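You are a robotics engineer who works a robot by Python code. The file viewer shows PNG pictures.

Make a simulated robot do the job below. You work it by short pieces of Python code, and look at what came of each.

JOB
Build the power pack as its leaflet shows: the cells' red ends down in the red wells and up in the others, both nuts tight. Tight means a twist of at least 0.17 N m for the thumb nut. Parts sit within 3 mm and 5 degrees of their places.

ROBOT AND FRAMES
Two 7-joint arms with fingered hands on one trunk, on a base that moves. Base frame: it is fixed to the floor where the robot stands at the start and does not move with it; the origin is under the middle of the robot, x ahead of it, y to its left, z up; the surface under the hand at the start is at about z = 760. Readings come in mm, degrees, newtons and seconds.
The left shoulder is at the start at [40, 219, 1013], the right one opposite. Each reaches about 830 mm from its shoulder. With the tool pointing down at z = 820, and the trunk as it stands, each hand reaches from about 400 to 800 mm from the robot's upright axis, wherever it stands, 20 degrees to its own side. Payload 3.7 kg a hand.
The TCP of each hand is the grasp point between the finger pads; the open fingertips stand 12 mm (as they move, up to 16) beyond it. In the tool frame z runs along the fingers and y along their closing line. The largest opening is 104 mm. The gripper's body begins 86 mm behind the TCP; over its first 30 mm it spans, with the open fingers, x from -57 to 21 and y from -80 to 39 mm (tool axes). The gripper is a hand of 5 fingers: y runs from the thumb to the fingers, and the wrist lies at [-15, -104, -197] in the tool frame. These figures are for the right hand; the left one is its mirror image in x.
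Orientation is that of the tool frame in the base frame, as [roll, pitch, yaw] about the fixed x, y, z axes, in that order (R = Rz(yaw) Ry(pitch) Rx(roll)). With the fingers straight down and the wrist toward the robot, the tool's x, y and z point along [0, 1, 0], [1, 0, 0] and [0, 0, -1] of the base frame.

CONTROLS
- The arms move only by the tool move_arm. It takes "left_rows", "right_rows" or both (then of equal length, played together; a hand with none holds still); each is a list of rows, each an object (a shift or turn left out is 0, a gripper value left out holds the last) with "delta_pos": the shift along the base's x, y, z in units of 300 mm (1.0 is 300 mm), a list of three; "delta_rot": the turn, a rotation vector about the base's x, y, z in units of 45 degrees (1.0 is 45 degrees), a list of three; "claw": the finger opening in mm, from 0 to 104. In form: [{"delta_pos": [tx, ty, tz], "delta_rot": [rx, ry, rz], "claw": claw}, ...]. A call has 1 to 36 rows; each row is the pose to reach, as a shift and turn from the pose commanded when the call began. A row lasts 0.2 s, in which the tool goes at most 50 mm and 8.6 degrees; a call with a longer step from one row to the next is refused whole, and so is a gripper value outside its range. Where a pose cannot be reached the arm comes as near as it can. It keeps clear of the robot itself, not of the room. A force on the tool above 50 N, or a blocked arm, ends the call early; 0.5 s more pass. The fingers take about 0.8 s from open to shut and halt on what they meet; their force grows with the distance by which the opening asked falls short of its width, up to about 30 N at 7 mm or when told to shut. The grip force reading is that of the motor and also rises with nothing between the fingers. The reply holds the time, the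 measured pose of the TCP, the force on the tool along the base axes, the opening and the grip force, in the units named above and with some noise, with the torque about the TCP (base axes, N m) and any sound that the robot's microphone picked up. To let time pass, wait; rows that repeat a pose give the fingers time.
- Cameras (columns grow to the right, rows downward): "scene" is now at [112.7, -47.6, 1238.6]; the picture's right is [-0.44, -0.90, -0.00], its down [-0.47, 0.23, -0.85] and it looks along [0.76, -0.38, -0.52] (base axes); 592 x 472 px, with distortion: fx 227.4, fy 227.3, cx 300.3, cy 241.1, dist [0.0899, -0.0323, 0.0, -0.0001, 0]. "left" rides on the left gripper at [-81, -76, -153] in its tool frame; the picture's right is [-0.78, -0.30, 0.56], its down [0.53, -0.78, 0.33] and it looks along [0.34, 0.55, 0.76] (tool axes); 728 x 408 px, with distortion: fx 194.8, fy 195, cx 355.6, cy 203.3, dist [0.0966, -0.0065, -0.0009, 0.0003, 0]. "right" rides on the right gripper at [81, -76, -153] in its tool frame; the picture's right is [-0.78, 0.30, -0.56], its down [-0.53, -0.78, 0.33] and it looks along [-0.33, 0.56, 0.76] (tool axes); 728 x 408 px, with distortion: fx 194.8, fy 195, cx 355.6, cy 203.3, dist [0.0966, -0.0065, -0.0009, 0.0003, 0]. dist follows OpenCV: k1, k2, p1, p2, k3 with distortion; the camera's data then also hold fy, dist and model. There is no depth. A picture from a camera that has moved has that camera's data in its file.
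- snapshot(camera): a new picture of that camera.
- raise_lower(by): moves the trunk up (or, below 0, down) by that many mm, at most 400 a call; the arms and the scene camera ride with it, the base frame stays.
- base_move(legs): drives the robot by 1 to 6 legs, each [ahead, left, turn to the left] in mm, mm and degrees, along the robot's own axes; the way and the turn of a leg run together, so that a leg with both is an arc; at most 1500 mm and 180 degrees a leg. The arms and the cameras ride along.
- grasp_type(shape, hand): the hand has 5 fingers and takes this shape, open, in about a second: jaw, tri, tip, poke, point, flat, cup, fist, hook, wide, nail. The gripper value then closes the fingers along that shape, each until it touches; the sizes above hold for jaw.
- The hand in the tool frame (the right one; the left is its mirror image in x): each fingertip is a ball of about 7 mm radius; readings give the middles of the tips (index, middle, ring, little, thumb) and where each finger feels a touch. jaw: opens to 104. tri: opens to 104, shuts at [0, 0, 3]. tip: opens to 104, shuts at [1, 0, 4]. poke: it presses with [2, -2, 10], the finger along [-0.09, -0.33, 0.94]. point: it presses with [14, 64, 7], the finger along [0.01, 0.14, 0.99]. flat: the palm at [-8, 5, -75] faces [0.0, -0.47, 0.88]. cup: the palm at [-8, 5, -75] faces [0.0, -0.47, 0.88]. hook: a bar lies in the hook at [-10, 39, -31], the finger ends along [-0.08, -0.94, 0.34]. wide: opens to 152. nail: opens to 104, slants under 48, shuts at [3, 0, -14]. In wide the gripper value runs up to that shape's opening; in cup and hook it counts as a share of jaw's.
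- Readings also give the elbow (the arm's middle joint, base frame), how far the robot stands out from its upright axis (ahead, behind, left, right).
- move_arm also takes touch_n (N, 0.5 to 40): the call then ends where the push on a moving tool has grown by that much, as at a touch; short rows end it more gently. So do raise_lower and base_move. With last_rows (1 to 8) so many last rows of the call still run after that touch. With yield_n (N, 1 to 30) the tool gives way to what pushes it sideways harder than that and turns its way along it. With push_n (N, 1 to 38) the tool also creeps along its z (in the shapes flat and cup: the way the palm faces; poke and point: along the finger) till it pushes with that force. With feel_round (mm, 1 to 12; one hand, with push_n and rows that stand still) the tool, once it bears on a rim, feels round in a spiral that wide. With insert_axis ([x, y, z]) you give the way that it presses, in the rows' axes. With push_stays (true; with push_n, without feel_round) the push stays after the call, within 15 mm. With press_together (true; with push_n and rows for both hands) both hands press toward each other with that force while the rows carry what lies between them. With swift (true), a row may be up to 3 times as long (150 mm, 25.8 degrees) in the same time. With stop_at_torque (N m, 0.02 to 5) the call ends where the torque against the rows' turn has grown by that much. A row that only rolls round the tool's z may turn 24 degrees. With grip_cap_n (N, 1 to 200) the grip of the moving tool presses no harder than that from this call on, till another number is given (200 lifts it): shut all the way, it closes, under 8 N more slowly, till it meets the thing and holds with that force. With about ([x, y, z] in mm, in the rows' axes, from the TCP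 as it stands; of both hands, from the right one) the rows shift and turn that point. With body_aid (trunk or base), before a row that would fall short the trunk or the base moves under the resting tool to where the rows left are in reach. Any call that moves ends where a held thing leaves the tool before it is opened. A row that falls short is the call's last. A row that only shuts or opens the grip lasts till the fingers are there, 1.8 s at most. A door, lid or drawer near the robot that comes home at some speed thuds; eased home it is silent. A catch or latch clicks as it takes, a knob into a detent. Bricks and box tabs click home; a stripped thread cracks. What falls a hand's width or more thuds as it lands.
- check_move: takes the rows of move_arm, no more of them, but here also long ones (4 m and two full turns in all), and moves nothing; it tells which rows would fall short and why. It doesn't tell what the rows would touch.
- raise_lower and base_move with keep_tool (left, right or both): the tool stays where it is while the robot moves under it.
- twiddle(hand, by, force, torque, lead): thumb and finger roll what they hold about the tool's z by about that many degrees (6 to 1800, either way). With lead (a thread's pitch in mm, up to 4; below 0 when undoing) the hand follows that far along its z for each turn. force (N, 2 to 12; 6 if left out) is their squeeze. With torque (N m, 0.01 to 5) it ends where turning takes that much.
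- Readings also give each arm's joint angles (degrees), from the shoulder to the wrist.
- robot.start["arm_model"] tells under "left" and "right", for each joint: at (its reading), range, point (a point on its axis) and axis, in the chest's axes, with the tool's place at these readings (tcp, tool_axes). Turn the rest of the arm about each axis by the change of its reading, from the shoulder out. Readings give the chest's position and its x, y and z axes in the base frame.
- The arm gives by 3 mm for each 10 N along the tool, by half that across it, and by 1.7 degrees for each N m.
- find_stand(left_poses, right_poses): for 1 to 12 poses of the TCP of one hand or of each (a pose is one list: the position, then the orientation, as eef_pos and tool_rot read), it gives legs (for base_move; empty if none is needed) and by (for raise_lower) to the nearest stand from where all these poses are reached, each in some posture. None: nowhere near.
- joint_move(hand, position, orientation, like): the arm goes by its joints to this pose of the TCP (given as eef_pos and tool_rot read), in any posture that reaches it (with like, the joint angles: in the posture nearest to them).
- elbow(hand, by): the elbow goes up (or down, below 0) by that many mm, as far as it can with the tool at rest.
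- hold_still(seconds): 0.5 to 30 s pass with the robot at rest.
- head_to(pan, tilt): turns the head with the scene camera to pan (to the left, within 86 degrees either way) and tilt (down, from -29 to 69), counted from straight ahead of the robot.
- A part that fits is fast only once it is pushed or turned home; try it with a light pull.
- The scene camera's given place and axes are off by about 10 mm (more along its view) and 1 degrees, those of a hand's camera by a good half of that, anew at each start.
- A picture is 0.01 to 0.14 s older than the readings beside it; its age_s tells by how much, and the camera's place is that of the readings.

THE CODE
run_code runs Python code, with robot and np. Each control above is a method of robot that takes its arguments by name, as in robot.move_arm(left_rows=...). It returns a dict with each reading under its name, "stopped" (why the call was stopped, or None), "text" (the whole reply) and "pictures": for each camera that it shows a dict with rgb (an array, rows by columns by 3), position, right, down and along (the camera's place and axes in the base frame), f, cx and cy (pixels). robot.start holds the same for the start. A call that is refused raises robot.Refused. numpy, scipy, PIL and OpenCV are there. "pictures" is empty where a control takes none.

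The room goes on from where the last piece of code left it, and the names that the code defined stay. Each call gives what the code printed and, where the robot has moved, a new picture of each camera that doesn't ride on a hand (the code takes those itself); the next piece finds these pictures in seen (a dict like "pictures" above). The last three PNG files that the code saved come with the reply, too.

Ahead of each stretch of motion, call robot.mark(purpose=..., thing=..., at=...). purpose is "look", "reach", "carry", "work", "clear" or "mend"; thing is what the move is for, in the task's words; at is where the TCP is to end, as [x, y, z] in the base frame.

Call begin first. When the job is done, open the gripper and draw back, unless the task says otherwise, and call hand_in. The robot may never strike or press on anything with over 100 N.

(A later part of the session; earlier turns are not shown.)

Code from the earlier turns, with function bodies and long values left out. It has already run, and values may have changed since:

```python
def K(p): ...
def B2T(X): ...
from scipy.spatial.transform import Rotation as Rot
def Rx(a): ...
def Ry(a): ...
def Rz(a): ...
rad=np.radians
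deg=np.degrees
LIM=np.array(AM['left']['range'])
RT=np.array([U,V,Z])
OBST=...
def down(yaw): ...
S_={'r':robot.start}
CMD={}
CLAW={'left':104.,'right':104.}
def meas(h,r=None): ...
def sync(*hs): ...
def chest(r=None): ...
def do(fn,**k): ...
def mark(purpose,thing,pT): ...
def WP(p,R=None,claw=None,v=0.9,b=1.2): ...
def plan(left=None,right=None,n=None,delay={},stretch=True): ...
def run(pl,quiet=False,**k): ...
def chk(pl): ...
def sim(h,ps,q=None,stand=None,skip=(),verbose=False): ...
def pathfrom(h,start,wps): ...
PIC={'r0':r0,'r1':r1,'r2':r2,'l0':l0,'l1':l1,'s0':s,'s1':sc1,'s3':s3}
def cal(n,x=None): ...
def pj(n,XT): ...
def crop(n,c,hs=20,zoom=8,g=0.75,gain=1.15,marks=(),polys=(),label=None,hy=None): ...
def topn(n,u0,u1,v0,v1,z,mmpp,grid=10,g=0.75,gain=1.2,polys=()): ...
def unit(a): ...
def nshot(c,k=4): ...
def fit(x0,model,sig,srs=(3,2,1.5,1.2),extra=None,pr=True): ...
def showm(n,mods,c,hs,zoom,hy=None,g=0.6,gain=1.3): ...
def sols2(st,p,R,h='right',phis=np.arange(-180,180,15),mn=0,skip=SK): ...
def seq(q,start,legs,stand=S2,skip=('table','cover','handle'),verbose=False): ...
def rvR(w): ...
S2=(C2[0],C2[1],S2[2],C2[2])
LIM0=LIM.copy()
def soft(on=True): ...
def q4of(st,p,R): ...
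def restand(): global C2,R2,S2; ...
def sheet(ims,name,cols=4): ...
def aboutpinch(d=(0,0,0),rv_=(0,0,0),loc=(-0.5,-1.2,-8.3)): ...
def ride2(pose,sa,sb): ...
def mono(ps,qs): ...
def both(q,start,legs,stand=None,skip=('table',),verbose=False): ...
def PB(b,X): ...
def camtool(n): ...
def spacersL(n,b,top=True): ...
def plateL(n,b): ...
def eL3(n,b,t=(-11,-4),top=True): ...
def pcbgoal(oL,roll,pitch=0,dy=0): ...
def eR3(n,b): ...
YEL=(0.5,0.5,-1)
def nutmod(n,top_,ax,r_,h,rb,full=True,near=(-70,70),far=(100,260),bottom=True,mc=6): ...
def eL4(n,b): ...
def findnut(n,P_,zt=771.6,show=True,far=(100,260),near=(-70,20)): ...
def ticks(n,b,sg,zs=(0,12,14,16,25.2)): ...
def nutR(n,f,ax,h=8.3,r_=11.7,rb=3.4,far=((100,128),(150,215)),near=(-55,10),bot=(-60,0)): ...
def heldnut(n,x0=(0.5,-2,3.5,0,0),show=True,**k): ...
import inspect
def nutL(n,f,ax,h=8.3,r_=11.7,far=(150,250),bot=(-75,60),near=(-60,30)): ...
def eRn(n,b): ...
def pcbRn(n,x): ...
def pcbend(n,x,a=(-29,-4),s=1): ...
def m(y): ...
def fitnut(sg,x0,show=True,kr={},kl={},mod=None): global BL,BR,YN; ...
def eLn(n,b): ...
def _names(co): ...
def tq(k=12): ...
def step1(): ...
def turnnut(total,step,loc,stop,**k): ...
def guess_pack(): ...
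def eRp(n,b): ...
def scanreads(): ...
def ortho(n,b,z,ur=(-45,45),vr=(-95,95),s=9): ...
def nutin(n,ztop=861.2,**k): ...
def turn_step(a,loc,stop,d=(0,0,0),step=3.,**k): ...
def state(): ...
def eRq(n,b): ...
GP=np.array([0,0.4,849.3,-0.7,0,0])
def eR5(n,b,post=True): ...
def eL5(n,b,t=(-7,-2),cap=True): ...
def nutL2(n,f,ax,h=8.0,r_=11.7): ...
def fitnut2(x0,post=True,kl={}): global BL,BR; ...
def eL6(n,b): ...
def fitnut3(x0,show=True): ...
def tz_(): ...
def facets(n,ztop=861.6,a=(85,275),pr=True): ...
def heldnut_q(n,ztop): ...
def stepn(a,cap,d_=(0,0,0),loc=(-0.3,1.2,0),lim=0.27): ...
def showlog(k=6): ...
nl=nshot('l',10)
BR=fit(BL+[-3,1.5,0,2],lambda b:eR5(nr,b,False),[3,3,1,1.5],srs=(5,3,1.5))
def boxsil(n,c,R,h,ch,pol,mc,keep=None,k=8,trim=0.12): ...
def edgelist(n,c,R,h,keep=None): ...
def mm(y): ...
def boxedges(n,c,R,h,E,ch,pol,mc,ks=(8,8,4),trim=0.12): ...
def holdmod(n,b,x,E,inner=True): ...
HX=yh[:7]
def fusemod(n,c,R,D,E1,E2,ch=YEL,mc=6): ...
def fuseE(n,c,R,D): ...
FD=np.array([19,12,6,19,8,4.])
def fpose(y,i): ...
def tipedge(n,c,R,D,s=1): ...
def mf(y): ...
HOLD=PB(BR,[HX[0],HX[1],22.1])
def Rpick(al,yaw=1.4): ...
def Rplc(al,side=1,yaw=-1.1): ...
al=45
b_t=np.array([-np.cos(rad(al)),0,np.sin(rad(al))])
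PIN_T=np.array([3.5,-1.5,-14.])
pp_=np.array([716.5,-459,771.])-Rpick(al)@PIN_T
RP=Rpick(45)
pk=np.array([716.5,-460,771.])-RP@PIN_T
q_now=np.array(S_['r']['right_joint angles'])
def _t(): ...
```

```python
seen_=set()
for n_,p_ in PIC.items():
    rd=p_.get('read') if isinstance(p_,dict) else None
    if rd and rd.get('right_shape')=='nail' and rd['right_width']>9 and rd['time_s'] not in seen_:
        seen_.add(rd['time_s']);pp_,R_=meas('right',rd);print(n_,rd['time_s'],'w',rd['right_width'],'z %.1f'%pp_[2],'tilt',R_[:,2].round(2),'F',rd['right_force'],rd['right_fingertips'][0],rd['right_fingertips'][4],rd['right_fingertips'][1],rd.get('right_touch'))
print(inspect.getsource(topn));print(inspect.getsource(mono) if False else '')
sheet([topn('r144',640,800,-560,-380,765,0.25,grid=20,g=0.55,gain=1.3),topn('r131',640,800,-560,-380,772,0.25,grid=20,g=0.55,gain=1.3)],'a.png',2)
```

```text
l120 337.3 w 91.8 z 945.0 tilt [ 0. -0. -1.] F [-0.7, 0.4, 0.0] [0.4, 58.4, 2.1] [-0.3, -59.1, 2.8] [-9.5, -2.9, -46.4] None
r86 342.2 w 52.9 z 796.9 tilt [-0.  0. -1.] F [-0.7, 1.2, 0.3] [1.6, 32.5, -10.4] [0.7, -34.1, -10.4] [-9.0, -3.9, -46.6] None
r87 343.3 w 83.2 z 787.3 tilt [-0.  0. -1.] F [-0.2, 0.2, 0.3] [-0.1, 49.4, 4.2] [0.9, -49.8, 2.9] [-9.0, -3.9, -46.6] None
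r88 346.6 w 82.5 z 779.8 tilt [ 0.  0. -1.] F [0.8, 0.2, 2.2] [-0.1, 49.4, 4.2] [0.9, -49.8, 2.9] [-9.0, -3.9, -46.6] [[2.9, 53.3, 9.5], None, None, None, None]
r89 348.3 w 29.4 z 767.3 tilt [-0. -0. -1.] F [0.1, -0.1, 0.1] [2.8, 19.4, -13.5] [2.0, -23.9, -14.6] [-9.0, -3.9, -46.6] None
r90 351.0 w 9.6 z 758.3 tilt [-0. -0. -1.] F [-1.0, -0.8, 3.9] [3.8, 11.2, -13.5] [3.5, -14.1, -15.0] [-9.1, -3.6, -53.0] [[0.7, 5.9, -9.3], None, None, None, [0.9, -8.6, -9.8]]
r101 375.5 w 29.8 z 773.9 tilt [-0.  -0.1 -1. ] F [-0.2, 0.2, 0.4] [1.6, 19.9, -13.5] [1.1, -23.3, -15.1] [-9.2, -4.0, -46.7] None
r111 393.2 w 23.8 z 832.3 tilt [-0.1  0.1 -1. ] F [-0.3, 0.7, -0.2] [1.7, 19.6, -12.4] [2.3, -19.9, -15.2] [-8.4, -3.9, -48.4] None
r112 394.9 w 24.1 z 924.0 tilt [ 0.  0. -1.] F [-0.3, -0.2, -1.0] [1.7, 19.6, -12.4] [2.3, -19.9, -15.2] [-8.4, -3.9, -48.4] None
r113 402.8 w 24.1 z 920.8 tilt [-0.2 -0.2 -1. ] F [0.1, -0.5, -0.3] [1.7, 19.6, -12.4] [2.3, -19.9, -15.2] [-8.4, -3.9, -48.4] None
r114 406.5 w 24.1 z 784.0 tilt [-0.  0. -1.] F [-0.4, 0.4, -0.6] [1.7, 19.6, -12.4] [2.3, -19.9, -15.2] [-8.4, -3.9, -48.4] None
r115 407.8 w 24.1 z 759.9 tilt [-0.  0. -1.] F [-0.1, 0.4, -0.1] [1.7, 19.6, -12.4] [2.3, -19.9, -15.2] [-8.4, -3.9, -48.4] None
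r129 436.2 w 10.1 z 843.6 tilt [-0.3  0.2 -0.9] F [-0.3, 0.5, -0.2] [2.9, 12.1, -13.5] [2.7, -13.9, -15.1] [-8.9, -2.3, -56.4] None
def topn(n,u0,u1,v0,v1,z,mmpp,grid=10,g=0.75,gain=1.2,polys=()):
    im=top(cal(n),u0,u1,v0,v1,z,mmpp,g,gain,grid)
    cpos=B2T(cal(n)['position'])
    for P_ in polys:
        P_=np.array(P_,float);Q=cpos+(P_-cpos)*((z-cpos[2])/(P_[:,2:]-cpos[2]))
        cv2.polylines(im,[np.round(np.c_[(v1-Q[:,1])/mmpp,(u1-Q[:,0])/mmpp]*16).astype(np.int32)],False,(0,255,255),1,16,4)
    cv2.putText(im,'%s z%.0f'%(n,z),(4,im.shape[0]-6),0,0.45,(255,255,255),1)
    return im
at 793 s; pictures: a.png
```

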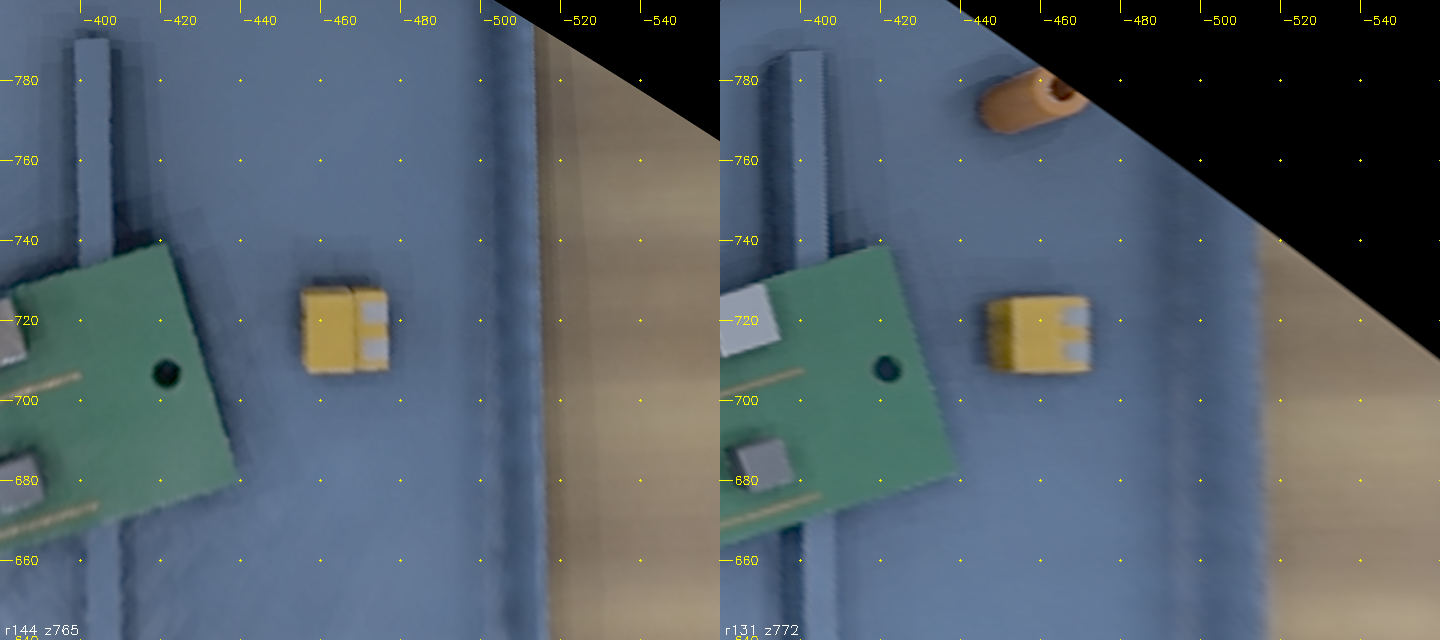

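```python
PIN_T=np.array([2.8,-1.7,-14.2]);RP=Rpick(45)
def _t():
    pk=np.array([716.5,-460.3,771.])-RP@PIN_T;mark('reach','fuse',pk)
    do('grasp_type',shape='nail',hand='right');CLAW['right']=104.
    w=[WP((640,330,895),down(17),40,b=.8),WP((690,180,860),down(4),30),WP((720,-120,850),down(-10)),WP((718,-330,835),Rpick(25)),WP(pk+[0,14,42],RP,b=.5),WP(pk+[0,0,22],RP,v=.45)]
    both(np.array(S_['r']['right_joint angles']),CMD['right'],[('go',w)]);pl=plan(right=w);chk(pl)
    n1=next(i for i,a in enumerate(pl['right']) if a[0][1]<-300);print(n1,len(pl['right']))
    run(pl)
_t()
nr=nshot('r',8)
def fitfuse(n,x0,show=True,zf=763.3,sig=(4,5,3),E=None,srs=(6,4,2.5,1.2)):
    P=lambda x:(np.array([x[0],x[1],zf+3.0]),Rz(rad(180+x[2])));E=E or fuseE(n,*P(x0),FD)
    m=lambda x:fusemod(n,*P(x),FD,*E)+tipedge(n,*P(x),FD)
    x=fit(x0,m,sig,srs=srs);p_,R_=camtool(n);c,Rf=P(x);g=R_.T@(c+Rf@[0,-8,0]-p_);print('grip point in tool',g,'-> to move (world)',R_@(g-PIN_T),'tcp',p_)
    if show: sheet([showm(n,m(x),pj(n,c)[0]+[6,-3],36,13,g=.55,gain=1.3),crop(n,(364,204),200,2,g=.55,gain=1.3)],'a.png',2)
    return x
FD=np.array([18.8,11.8,5.6,18.6,7.5,4.1])
xf=fitfuse(nr,[716.5,-468.2,1.4])
```

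```text
go       sim right 23 rows: clr 62 shelf5 @16 lim 22@9 err 0.1 dq 8 end [21, 88, -111, 63, -12, -31, 127] phi 180
go       sim right 23 rows: clr 62 shelf5 @16 lim 16@9 err 0.1 dq 8 end [21, 88, -111, 63, -12, -31, 127] phi 180
23 rows; every row is in reach
17 23
t 800.1 chest [ 143.1  141.3 1220.8] hd 39.7 ["right joints allow a turn about the tool's z of: [100.0, -20.0]"]
  right [ 718.  -474.7  783. ] err [-0.5 -2.4 -1.9] [ 0.1 -0.2 -0.3] F [ 0.7 -0.9 -0.2] w 30.6 g 0.1 | q [22, 88, -111, 64, -12, -31, 127] phi 179 clr 46 table16
fit [716.97, -467.33, 1.77] sd [0.15, 0.3, 1.19] n 49/50 med 0.11
grip point in tool [22.2 -1.   1.5] -> to move (world) [  0.8   2.7 -24.8] tcp [ 717.9 -474.   783. ]
at 800 s; pictures: scene, a.png
```

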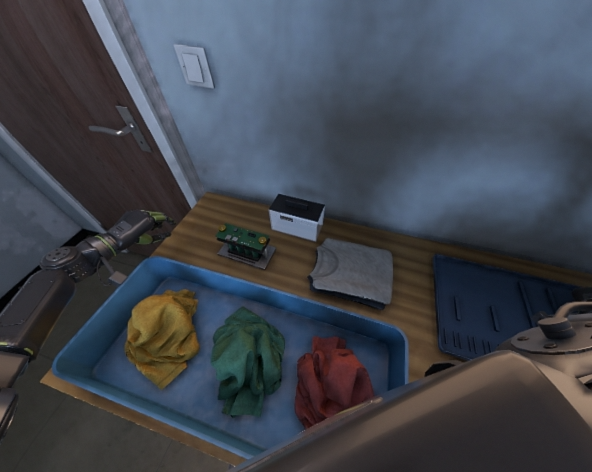

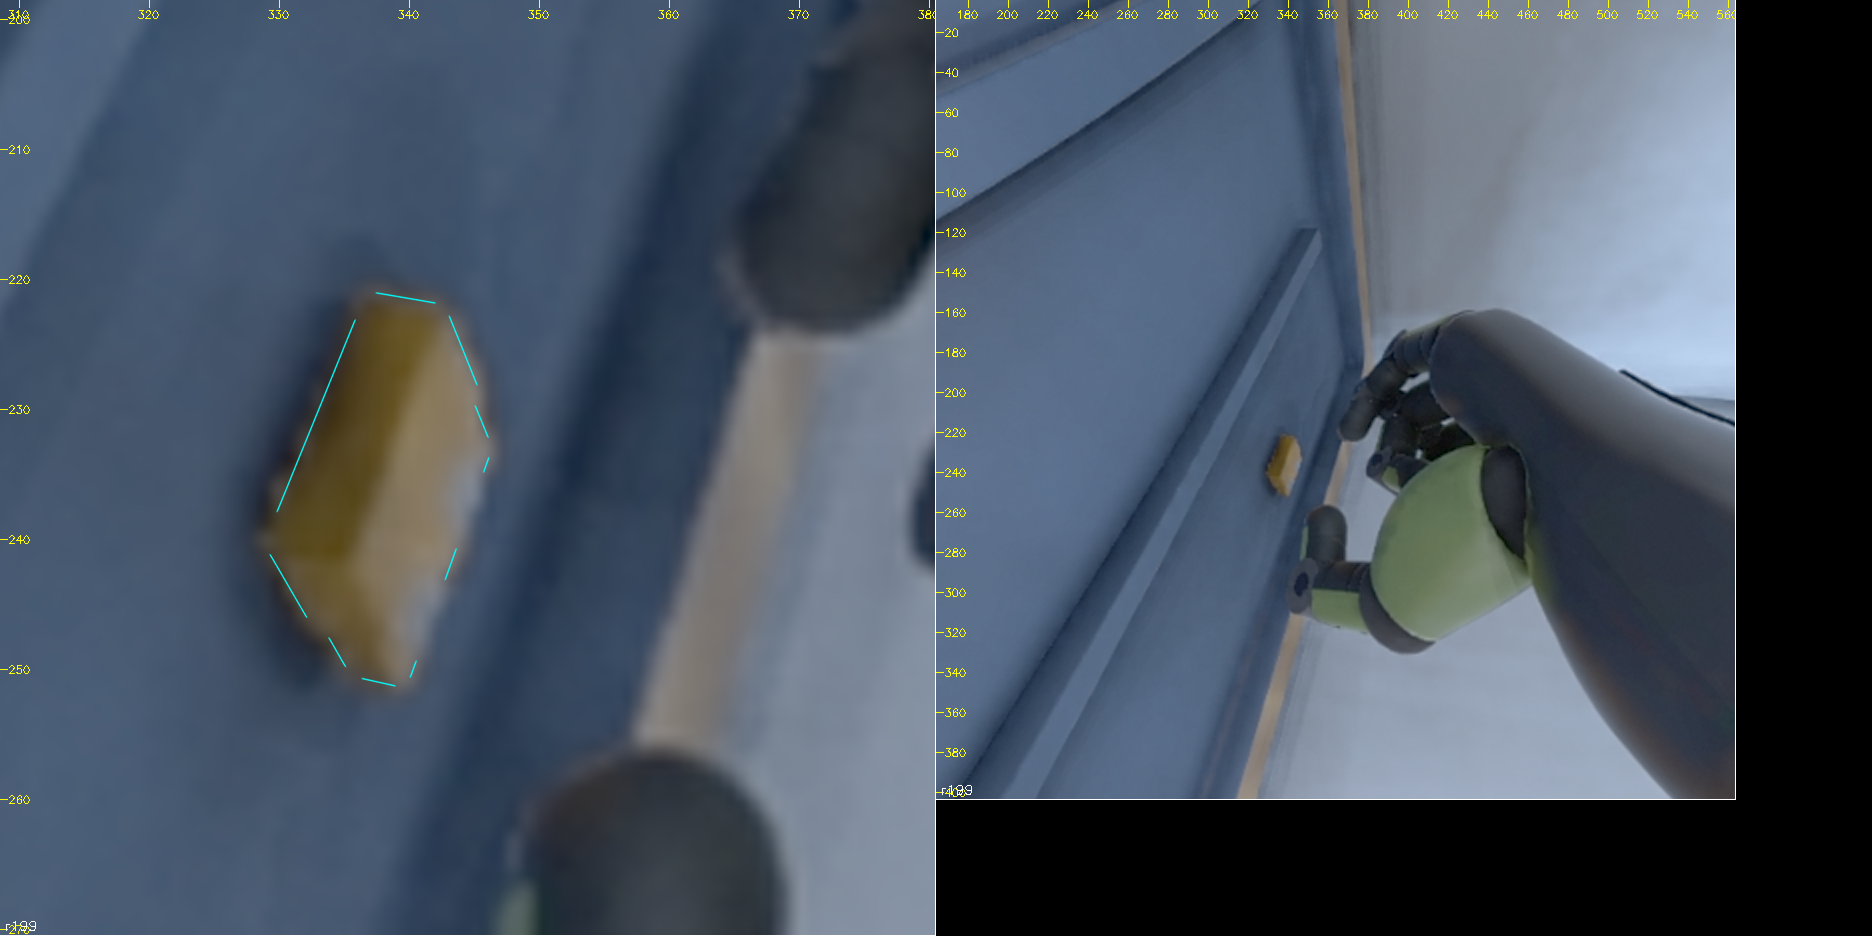

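```python
def _t():
    pa,Ra=CMD['right'];g=pa+[0.8,2.2,-20.2]
    run({'right':[(g+[0,0,z],Ra,None) for z in (14,9,5.5,3,1,-0.8,-2.5)]},quiet=True,touch_n=2.5);state()
    F=RT@np.array(S_['r']['right_force']);print(F,S_['r']['right_fingertips'])
_t()
nr=nshot('r',8);xf=fitfuse(nr,xf)
p,R=camtool(nr);ft=np.array(S_['r']['right_fingertips']);print('balls',p+R@ft[0],p+R@ft[4])
```

```text
yaw 1.2 p [ 721.9 -471.1  763.1] w 30.1 g 0.0 F [-1.4  0.9 -1.4] T -0.03 -0.03 [-0.013] I [  2.   23.  -13.8] M [ -8.7  -4.4 -47. ] T [  1.6 -22.7 -15.7] [[6.1, 18.1, -6.2], None, None, None, None] stopped in row 7 (right hand): the force on the tool changed by as much as was asked; the commanded pose now lies on the row's line, as far along as the tool got
[ 0.9 -0.   2. ] [[2.0, 23.0, -13.8], [-8.7, -4.4, -47.0], [-25.0, -7.0, -55.1], [-35.8, -7.6, -62.2], [1.6, -22.7, -15.7]]
fit [715.86, -464.5, 3.52] sd [0.42, 0.71, 2.36] n 29/50 med 0.09
grip point in tool [  8.4  -5.2 -13.6] -> to move (world) [-3.5  3.5 -4.4] tcp [ 720.9 -472.   762.6]
balls [ 743.6 -460.3  771.1] [ 697.9 -460.2  772.5]
at 802 s; pictures: scene, a.png
```

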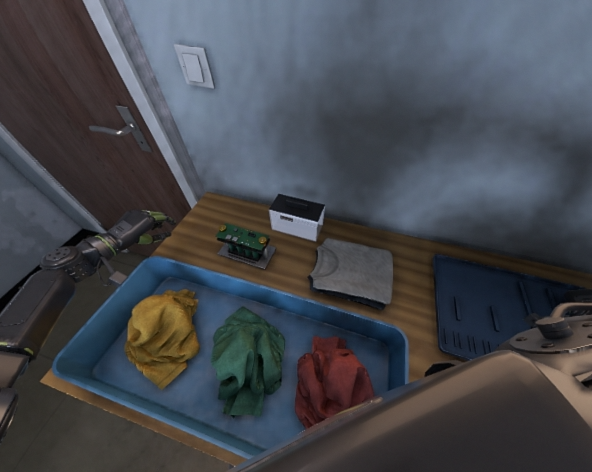

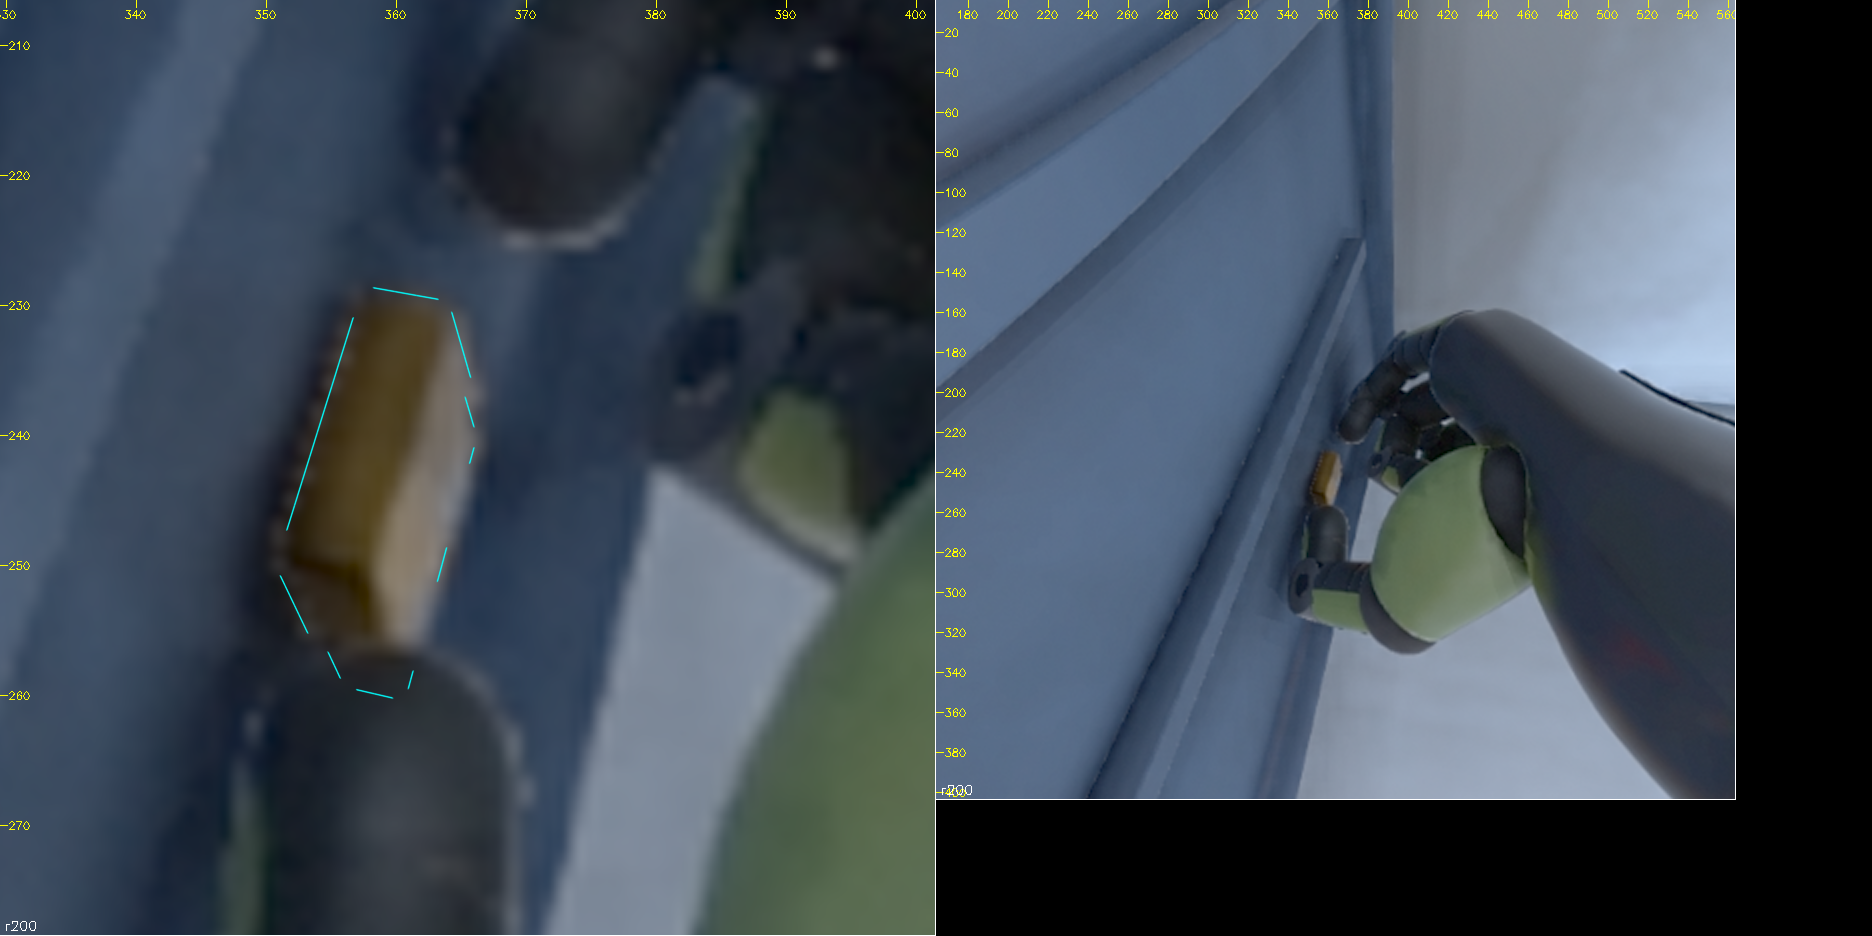

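```python
def _t():
    pa,Ra=CMD['right'];g,Rg=aboutpinch(d=(-2.4,0.8,0.0),rv_=(0,-1.6,0),loc=(6,18,-6.2))
    print('thumb dz',(g+Rg@[1.6,-22.7,-15.7]-pa-Ra@[1.6,-22.7,-15.7]))
    run({'right':[(g+[0,0,0.8],Rg,None),(g-[0,0,0.2],Rg,None)]},quiet=True);state()
    run({'right':[(g-[0,0,0.2],Rg,23),(g-[0,0,0.2],Rg,0),(g-[0,0,0.2],Rg,0),(g-[0,0,0.2],Rg,0)]},quiet=True,grip_cap_n=6);state()
_t()
nr=nshot('r',8)
sheet([crop(n_,(362,245),36,13,g=.55,gain=1.3) for n_ in ('r200',nr)],'a.png',2)
```

```text
thumb dz [-2.7  0.8 -1.1]
yaw 1.2 p [ 719.  -470.8  764.2] w 30.0 g 0.1 F [-1.1  0.3 -2.7] T 0.03 0.03 [-0.017] I [  2.2  22.2 -12.9] M [ -8.7  -4.4 -47. ] T [  0.8 -23.  -15. ] [None, None, None, None, [6.5, -17.7, -9.2]] 
yaw 1.2 p [ 719.2 -470.8  764.3] w 16.8 g 5.3 F [-1.1 -0.7 -1.5] T 0.00 0.06 [0.014] I [  2.8  15.4 -13.8] M [ -9.4  -2.5 -54.7] T [  1.7 -14.7 -16.6] [[2.8, 10.2, -11.2], None, None, None, [3.8, -9.9, -11.0]]
at 805 s; pictures: scene, a.png
```

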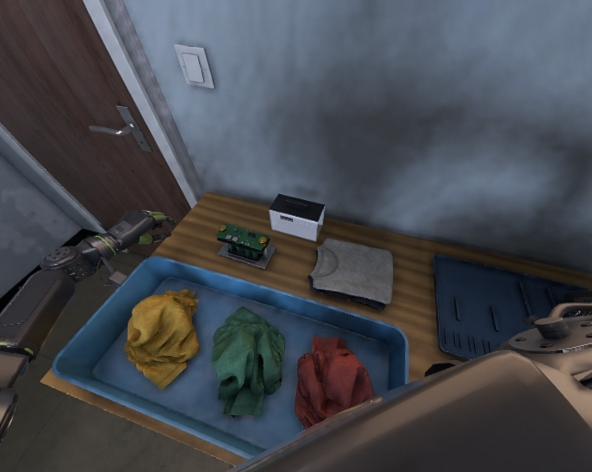

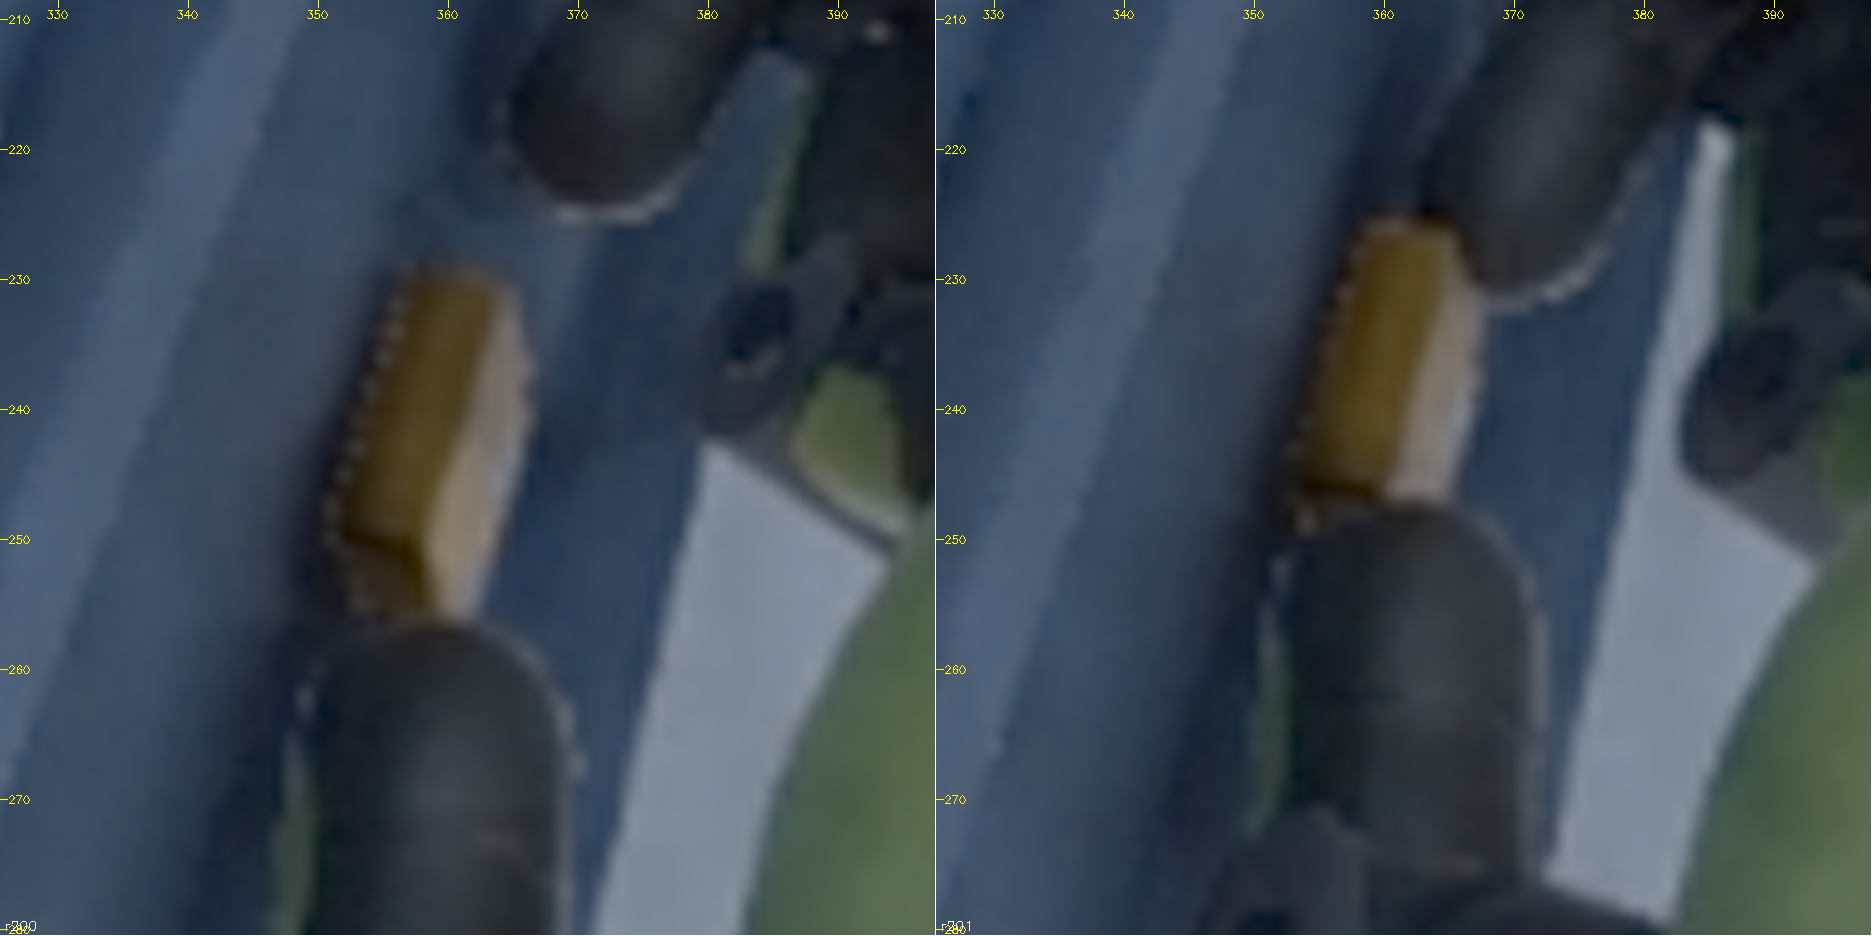

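```python
def _t():
    mark('carry','fuse',HOLD+[0,0,10])
    pa,Ra=CMD['right'];run({'right':[(pa+[0,0,z],Ra,None) for z in (3,9,18)]},quiet=True,grip_cap_n=7);state()
_t()
nr=nshot('r',10)
sheet([crop(n_,(362,240),26,18,g=.55,gain=1.3) for n_ in ('r201',nr)],'a.png',2)
```

```text
yaw 1.1 p [ 718.3 -471.2  780.7] w 15.6 g 3.6 F [-0.6  0.8  0.2] T -0.00 -0.01 [-0.011] I [  2.8  15.4 -13.8] M [ -9.4  -2.5 -54.7] T [  0.8 -14.8 -15.1] [[3.5, 10.2, -11.3], None, None, None, [2.3, -9.2, -10.6]]
at 806 s; pictures: scene, a.png
```

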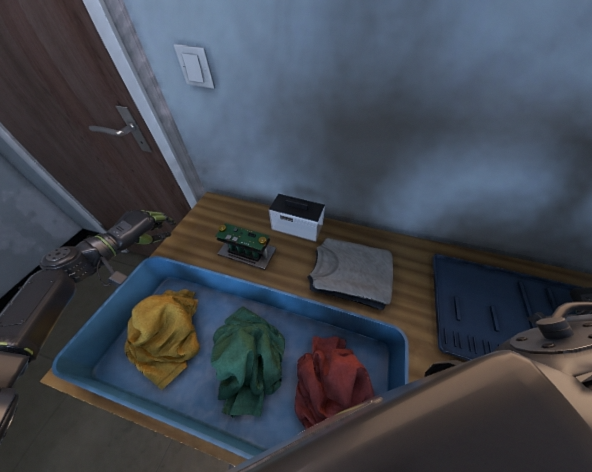

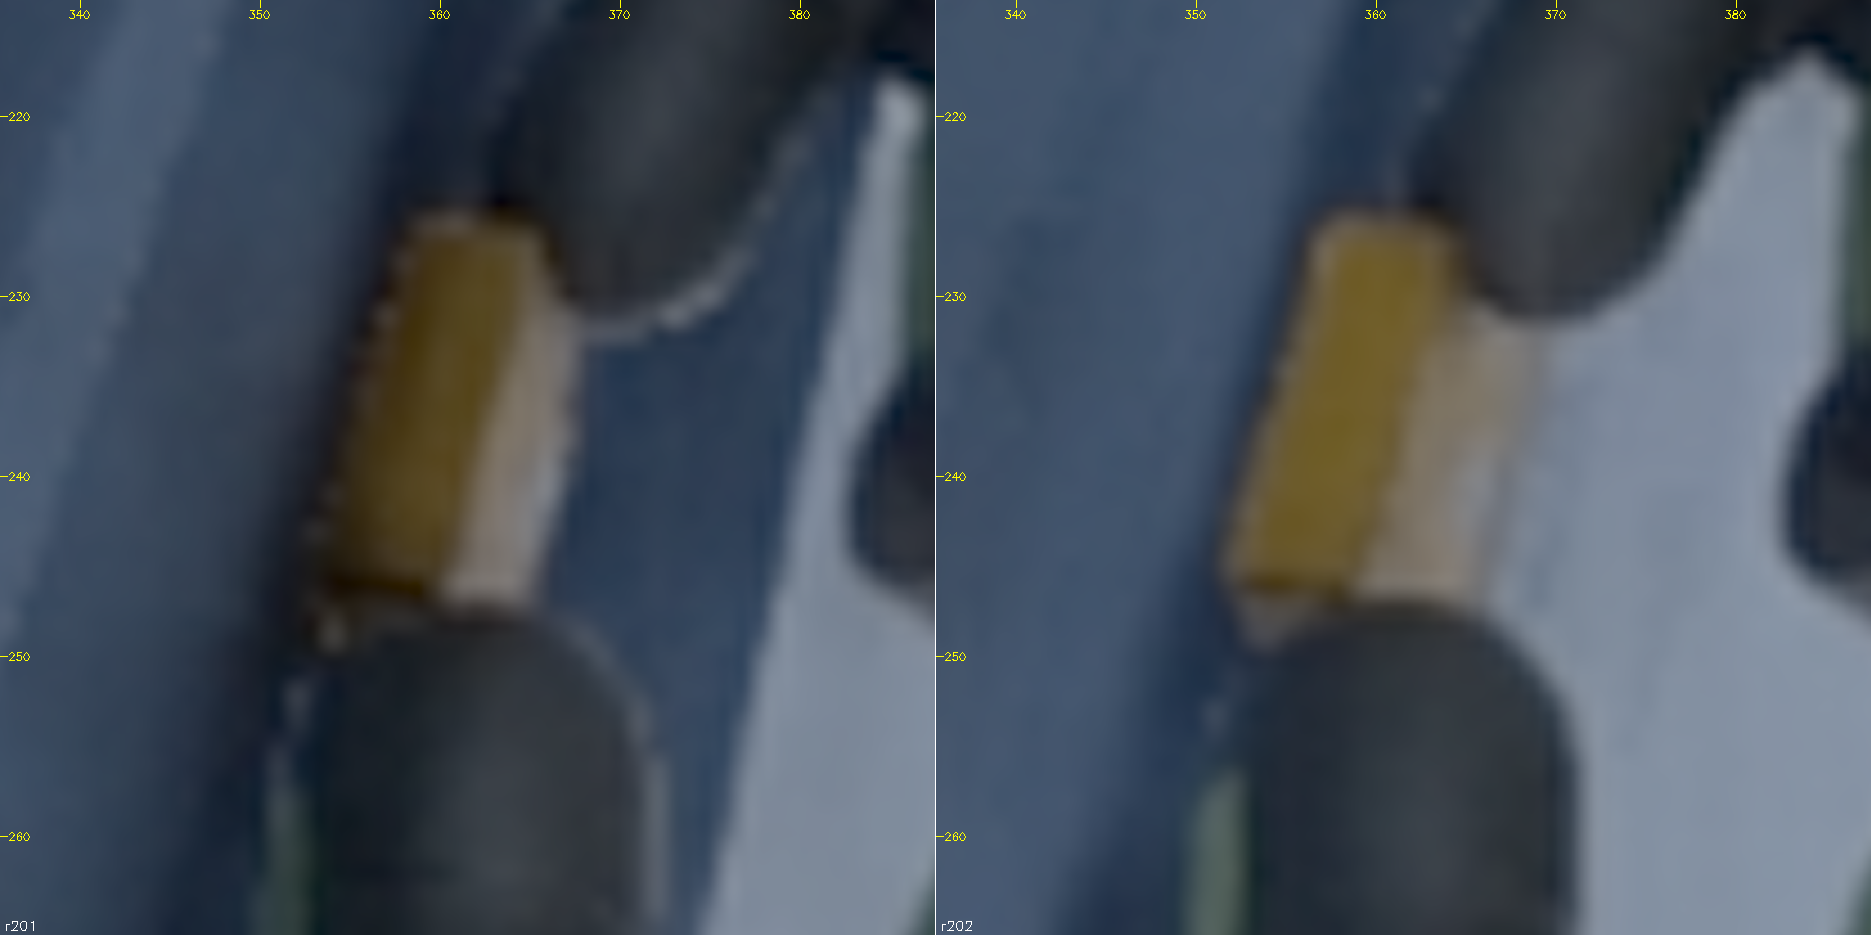

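```python
def fedge(n,c,R,a,b,w,k,ch,pol,mc):
    X=np.linspace(a,b,k);return (n,c+X@R.T,c+(X+0.7*np.array(w,float))@R.T,ch,pol,mc)
def fuseR(n,c,R,tip=True,tipch=YEL):
    W,Hb,Tb,Wf,Hf,Tf=FD;w=W/2;t=Tb/2
    o=[fedge(n,c,R,[-w+1.5,-Hb,-t],[w-1.5,-Hb,-t],[0,-1,-1],12,YEL,1,6),     # head, lower edge
       fedge(n,c,R,[-w+2.5,-Hb,t],[w-1.5,-Hb,t],[0,1,0],12,(0,0,1),-1,5),      # head, upper edge
       fedge(n,c,R,[-w,-Hb,-t+1],[-w,-Hb,t-2],[-1,0,0],5,YEL,1,6),           # head, index side
       fedge(n,c,R,[w,-Hb,-t+1],[w,-Hb,t-1],[0,1,0],5,YEL,1,5)]              # head, thumb side
    if tip: o+=[fedge(n,c,R,[-w+0.5,Hf,Tf/2],[-7.3,Hf,Tf/2],[0,1,1],3,tipch,1,4),fedge(n,c,R,[-1.3,Hf,Tf/2],[1.3,Hf,Tf/2],[0,1,1],4,tipch,1,4),
       fedge(n,c,R,[-w+1,0,t],[3,0,t],[0,1,1],8,YEL,1,4)]
    return o
def ftool(x):
    """fuse pose in the tool: x = shoulder position and rotation vector (deg, fuse axes) from the nominal 45 deg grip"""
    Rn_=Rpick(45,0).T@Rz(np.pi);return np.array(x[:3]),Rn_@rvR(x[3:6])
def fworld(n,x): p_,R_=camtool(n);c,Rf=ftool(x);return p_+R_@c,R_@Rf
p,R=camtool('r201');c0=R.T@(np.array([717.3,-467.3,766.3])-p);print(c0)
out=[];XF={}
for n_ in ('r201',nr):
    XF[n_]=fit(np.r_[c0,0,0,0],lambda x:fuseR(n_,*fworld(n_,x)),[1.2,1.2,1.2,8,3,3],srs=(3,2,1.2))
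    out.append(showm(n_,fuseR(n_,*fworld(n_,XF[n_])),(362,240),22,20,g=.55,gain=1.3))
sheet(out,'a.png',2)
```

```text
[ 0.2 -0.9 -4.7]
fit [0.55, 0.01, -5.18, -0.47, -3.18, -0.83] sd [0.55, 0.68, 0.91, 0.89, 1.36, 2.32] n 45/49 med 0.17
fit [0.58, -0.45, -5.16, 7.12, -2.08, -1.01] sd [0.52, 0.63, 0.89, 1.09, 1.43, 1.56] n 40/49 med 0.16
at 806 s; pictures: a.png
```

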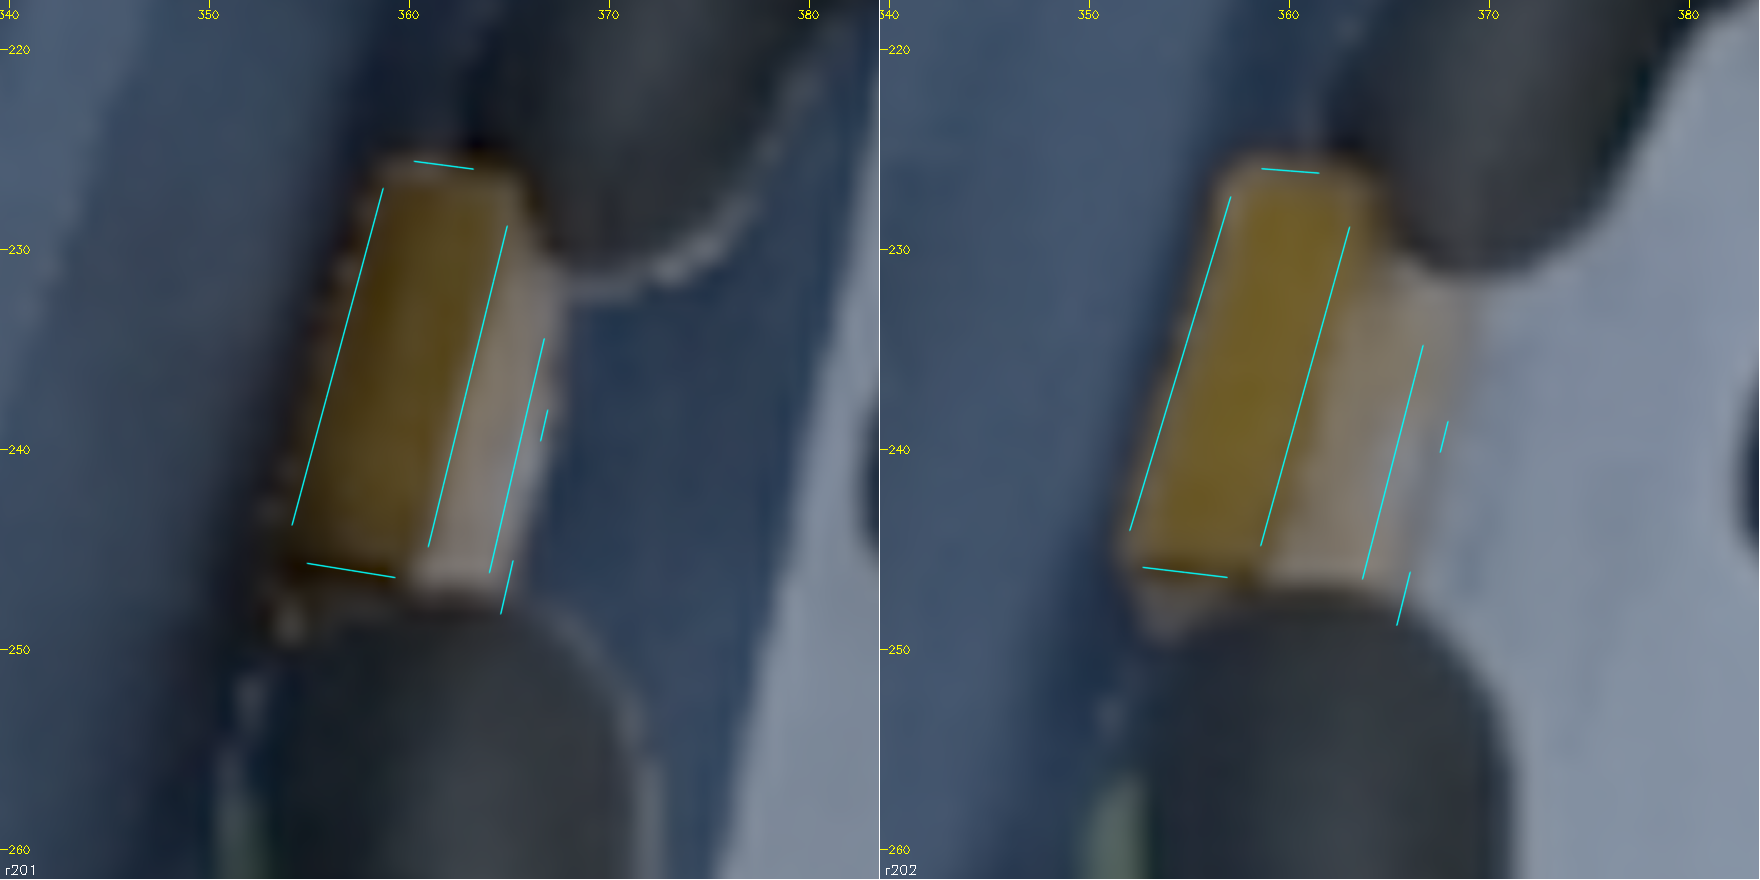

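```python
xt_f=XF[nr].copy()
def fusegoal(gap,x=None,tilt=(0,0,0),d=(0,0),b=None):
    """tool pose for the fuse upright over the slot, its tip 'gap' above the rim"""
    b=BR if b is None else b;x=xt_f if x is None else x;c,Rf=ftool(x)
    Rw=rvR(tilt)@Rz(rad(b[2]+GP[3]))@np.array([[0,0,1],[-1,0,0],[0,-1,0.]])   # x->-v, y->down, z->+u
    tip=PB(b,[HX[0],HX[1],13.8+HX[4]])+[d[0],d[1],gap];sh=tip-Rw@[0,8,0];R_=Rw@Rf.T;return sh-R_@c,R_
BR=np.array([618.0,500.0,-0.4,0.0])
g_,Rg_=fusegoal(0);print(g_,Rg_.round(2),np.linalg.det(Rg_))
for v_ in (230,270,310):
    st=(141,v_,39.7,1221);print(v_,q4of(st,g_,Rg_));sols2(st,g_,Rg_,mn=-20,skip=('table','pack'),phis=np.arange(40,121,20))
def _t():
    q=np.array(S_['r']['right_joint angles']);restand();st=(141,270,39.7,1221)
    pa,Ra=CMD['right']
    legs=[('out',[WP(pa+[0,15,40],Ra,v=.6),WP((718,-330,840),Rpick(25)),WP((715,-130,835),down(-8))])]
    (qa,sa),(qb,sb)=both(q,CMD['right'],legs)
    gh,Rh=fusegoal(12);Rm=Rot.from_rotvec(Rot.from_matrix(Rh@down(60).T).as_rotvec()*0.3).as_matrix()@down(60)
    w=[WP((670,210,835),down(25)),WP((640,350,892),down(60)),WP((630,440,900),Rm),WP(gh+[0,0,12],Rh,b=.4),WP(gh,Rh,v=.3)]
    for q_,s_ in ((qa,False),(qb,True)):
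        soft(s_);seq(q_,ride2(sa,S2,st),[('in',w)],st,('table','pack'),verbose=3 if s_ else 0)
_t()
```

```text
[624.4 472.9 862. ] [[-0.6  0.1 -0.8]
 [ 0.   1.   0.1]
 [ 0.8  0.  -0.6]] 0.9999999999999996
230 (np.float64(30.219028127370656), np.float64(599.3711520068467))
   phi 40 [53, 17, -33, 30, 98, -86, -38] 13 cover14 m 22
   phi 40 [53, 17, -33, 30, -82, 86, 142] 13 cover14 m 22
   phi 60 [56, 21, -54, 30, 118, -81, -40] 13 cover14 m 22
   phi 60 [56, 21, -54, 30, -62, 81, 140] 13 cover14 m 22
   phi 80 [61, 23, -75, 30, 137, -77, -43] 13 cover14 m 20
   phi 80 [61, 23, -75, 30, -43, 77, 137] 13 cover14 m 22
   phi 100 [66, 23, -96, 30, -22, 74, 132] 13 cover14 m 22
   phi 120 [72, 22, -118, 30, -1, 73, 127] 13 cover14 m 22
270 (np.float64(42.94094669628351), np.float64(582.3769770570224))
   phi 40 [45, 23, -28, 43, 97, -88, -34] 13 cover14 m 20
   phi 40 [45, 23, -28, 43, -83, 88, 146] 13 cover14 m 19
   phi 60 [50, 28, -49, 43, 116, -81, -36] 13 cover14 m 28
   phi 60 [50, 28, -49, 43, -64, 81, 144] 13 cover14 m 22
   phi 80 [57, 32, -72, 43, 135, -75, -41] 13 cover14 m 22
   phi 80 [57, 32, -72, 43, -45, 75, 139] 13 cover14 m 26
   phi 100 [65, 33, -95, 43, 156, -71, -47] 13 cover14 m 2
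   phi 100 [65, 33, -95, 43, -24, 71, 133] 13 cover14 m 33
   phi 120 [73, 31, -118, 43, -3, 69, 125] 13 cover14 m 23
310 (np.float64(51.09836379279874), np.float64(567.6971982968882))
   phi 40 [39, 27, -23, 51, 96, -91, -32] 13 cover14 m 18
   phi 40 [39, 27, -23, 51, -84, 91, 148] 13 cover14 m 18
   phi 60 [45, 34, -44, 51, 114, -82, -35] 13 cover14 m 26
   phi 60 [45, 34, -44, 51, -66, 82, 145] 13 cover14 m 20
   phi 80 [53, 39, -68, 51, 133, -75, -40] 13 cover14 m 24
   phi 80 [53, 39, -68, 51, -47, 75, 140] 13 cover14 m 25
   phi 100 [64, 40, -92, 51, 154, -70, -47] 13 cover14 m 4
   phi 100 [64, 40, -92, 51, -26, 70, 133] 13 cover14 m 33
   phi 120 [74, 38, -117, 51, -5, 67, 124] 13 cover14 m 23
out      sim right 11 rows: clr 58 shelf5 @5 lim 32@10 err 0.1 dq 9 end [32, 103, -86, 112, 15, -36, 116] phi 137
out      sim right 11 rows: clr 58 shelf5 @5 lim 25@10 err 0.1 dq 9 end [32, 103, -86, 112, 15, -36, 116] phi 137
in       sim right 19 rows: clr 24 cover14 @18 lim 21@6 err 0.1 dq 14 end [54, 32, -61, 46, 126, -77, -36] phi 71
in          0 [709.7  10.  834.2] [ 32 103 -85 113  14 -37 115] phi 136 93 shirt15 err 0.0
    3 [686.4 127.5 834.6] [ 33  94 -78 121  15 -44 100] phi 122 93 shirt15 err 0.0
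    6 [662.1 246.8 850.1] [ 39  82 -73 123  25 -47  73] phi 104 80 cover15 err 0.0
    9 [642.4 341.7 886.7] [ 50  72 -72 120  46 -48  42] phi 91 102 cover15 err 0.0
    12 [629.7 440.8 898.1] [ 57  56 -71  98  84 -47  11] phi 83 95 cover15 err 0.1
    15 [626.3 461.8 890.7] [ 54  44 -64  71 116 -61 -21] phi 76 60 cover15 err 0.0
    18 [624.4 472.9 874. ] [ 54  32 -61  46 126 -77 -36] phi 71 24 cover14 err 0.0
 sim right 19 rows: clr 24 cover14 @18 lim 15@6 err 0.1 dq 14 end [54, 32, -61, 46, 126, -77, -36] phi 71
at 806 s; pictures: none, as the robot has not moved
```

```python
vs=sorted({(round(chest(p_['read'])[0][1]),round(chest(p_['read'])[0][0]),round(meas('left',p_['read'])[0][1])) for p_ in PIC.values() if isinstance(p_,dict) and p_.get('read') and 'chest position' in p_['read']},reverse=True);print(vs[:6],max(v[2] for v in vs))
sync('left');pl_,Rl_=CMD['left'];cl=B2T(cal(nl)['position']);print(pl_,cl,RT@np.array(cal(nl)['along']),S_['r']['left_joint angles'])
def leftview(cam,dyaw):
    R_=Rz(rad(dyaw))@Rl_;return np.array(cam)-Rz(rad(dyaw))@(cl-pl_),R_
def _t():
    st=(141,270,39.7,1221);restand();ql=np.array(S_['r']['left_joint angles'])
    for cam,dy in (((470,690,940),-15),((470,690,940),-25),((440,670,940),-15)):
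        p_,R_=leftview(cam,dy);d_=np.array([628.3,472.4,862])-cam;al=Rz(rad(dy))@RT@np.array(cal(nl)['along'])
        print(cam,dy,'tcp',p_,'dist',np.linalg.norm(d_).round(),'az',deg(np.arctan2(d_[1],d_[0])).round(),'off-axis',deg(np.arccos(unit(d_)@al)).round())
        for s_ in (False,True):
            soft(s_);sim('left',pathfrom('left',ride2((pl_,Rl_),S2,st),[WP(p_,R_)]),ql,st,('table',))
_t()
```

```text
[(236, 126, 705), (236, 126, 704), (236, 125, 704), (235, 126, 694), (235, 125, 706), (235, 125, 704)] 706
[549.  689.3 891.4] [367.9 637.6 947. ] [ 1.   0.2 -0.2] [46.0, 29.3, -44.6, 50.4, 133.9, -40.5, -99.4]
(470, 690, 940) -15 tcp [658.3 693.  884.4] dist 280.0 az -54.0 off-axis 47.0
 sim left 6 rows: clr 33 bin16 @5 lim 13@5 err 0.1 dq 10 end [60, 3, -47, 15, 133, -55, -113] phi 46
 sim left 6 rows: clr 33 bin16 @5 lim 7@5 err 0.1 dq 10 end [60, 3, -47, 15, 133, -55, -113] phi 46
(470, 690, 940) -25 tcp [656.  660.2 884.4] dist 280.0 az -54.0 off-axis 38.0
 sim left 7 rows: clr 34 bin16 @5 lim 13@6 err 3.9 dq 14 end [61, 1, -50, 15, 132, -60, -113] phi 48
 sim left 7 rows: clr 34 bin16 @4 lim 12@6 err 4.8 dq 14 end [59, 3, -50, 20, 131, -57, -111] phi 48
(440, 670, 940) -15 tcp [628.3 673.  884.4] dist 284.0 az -46.0 off-axis 40.0
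 sim left 6 rows: clr 33 bin16 @5 lim 30@0 err 0.1 dq 4 end [50, 15, -52, 46, 130, -43, -100] phi 52
 sim left 6 rows: clr 33 bin16 @5 lim 24@0 err 0.1 dq 4 end [50, 15, -52, 46, 130, -43, -100] phi 52
at 806 s; pictures: none, as the robot has not moved
```

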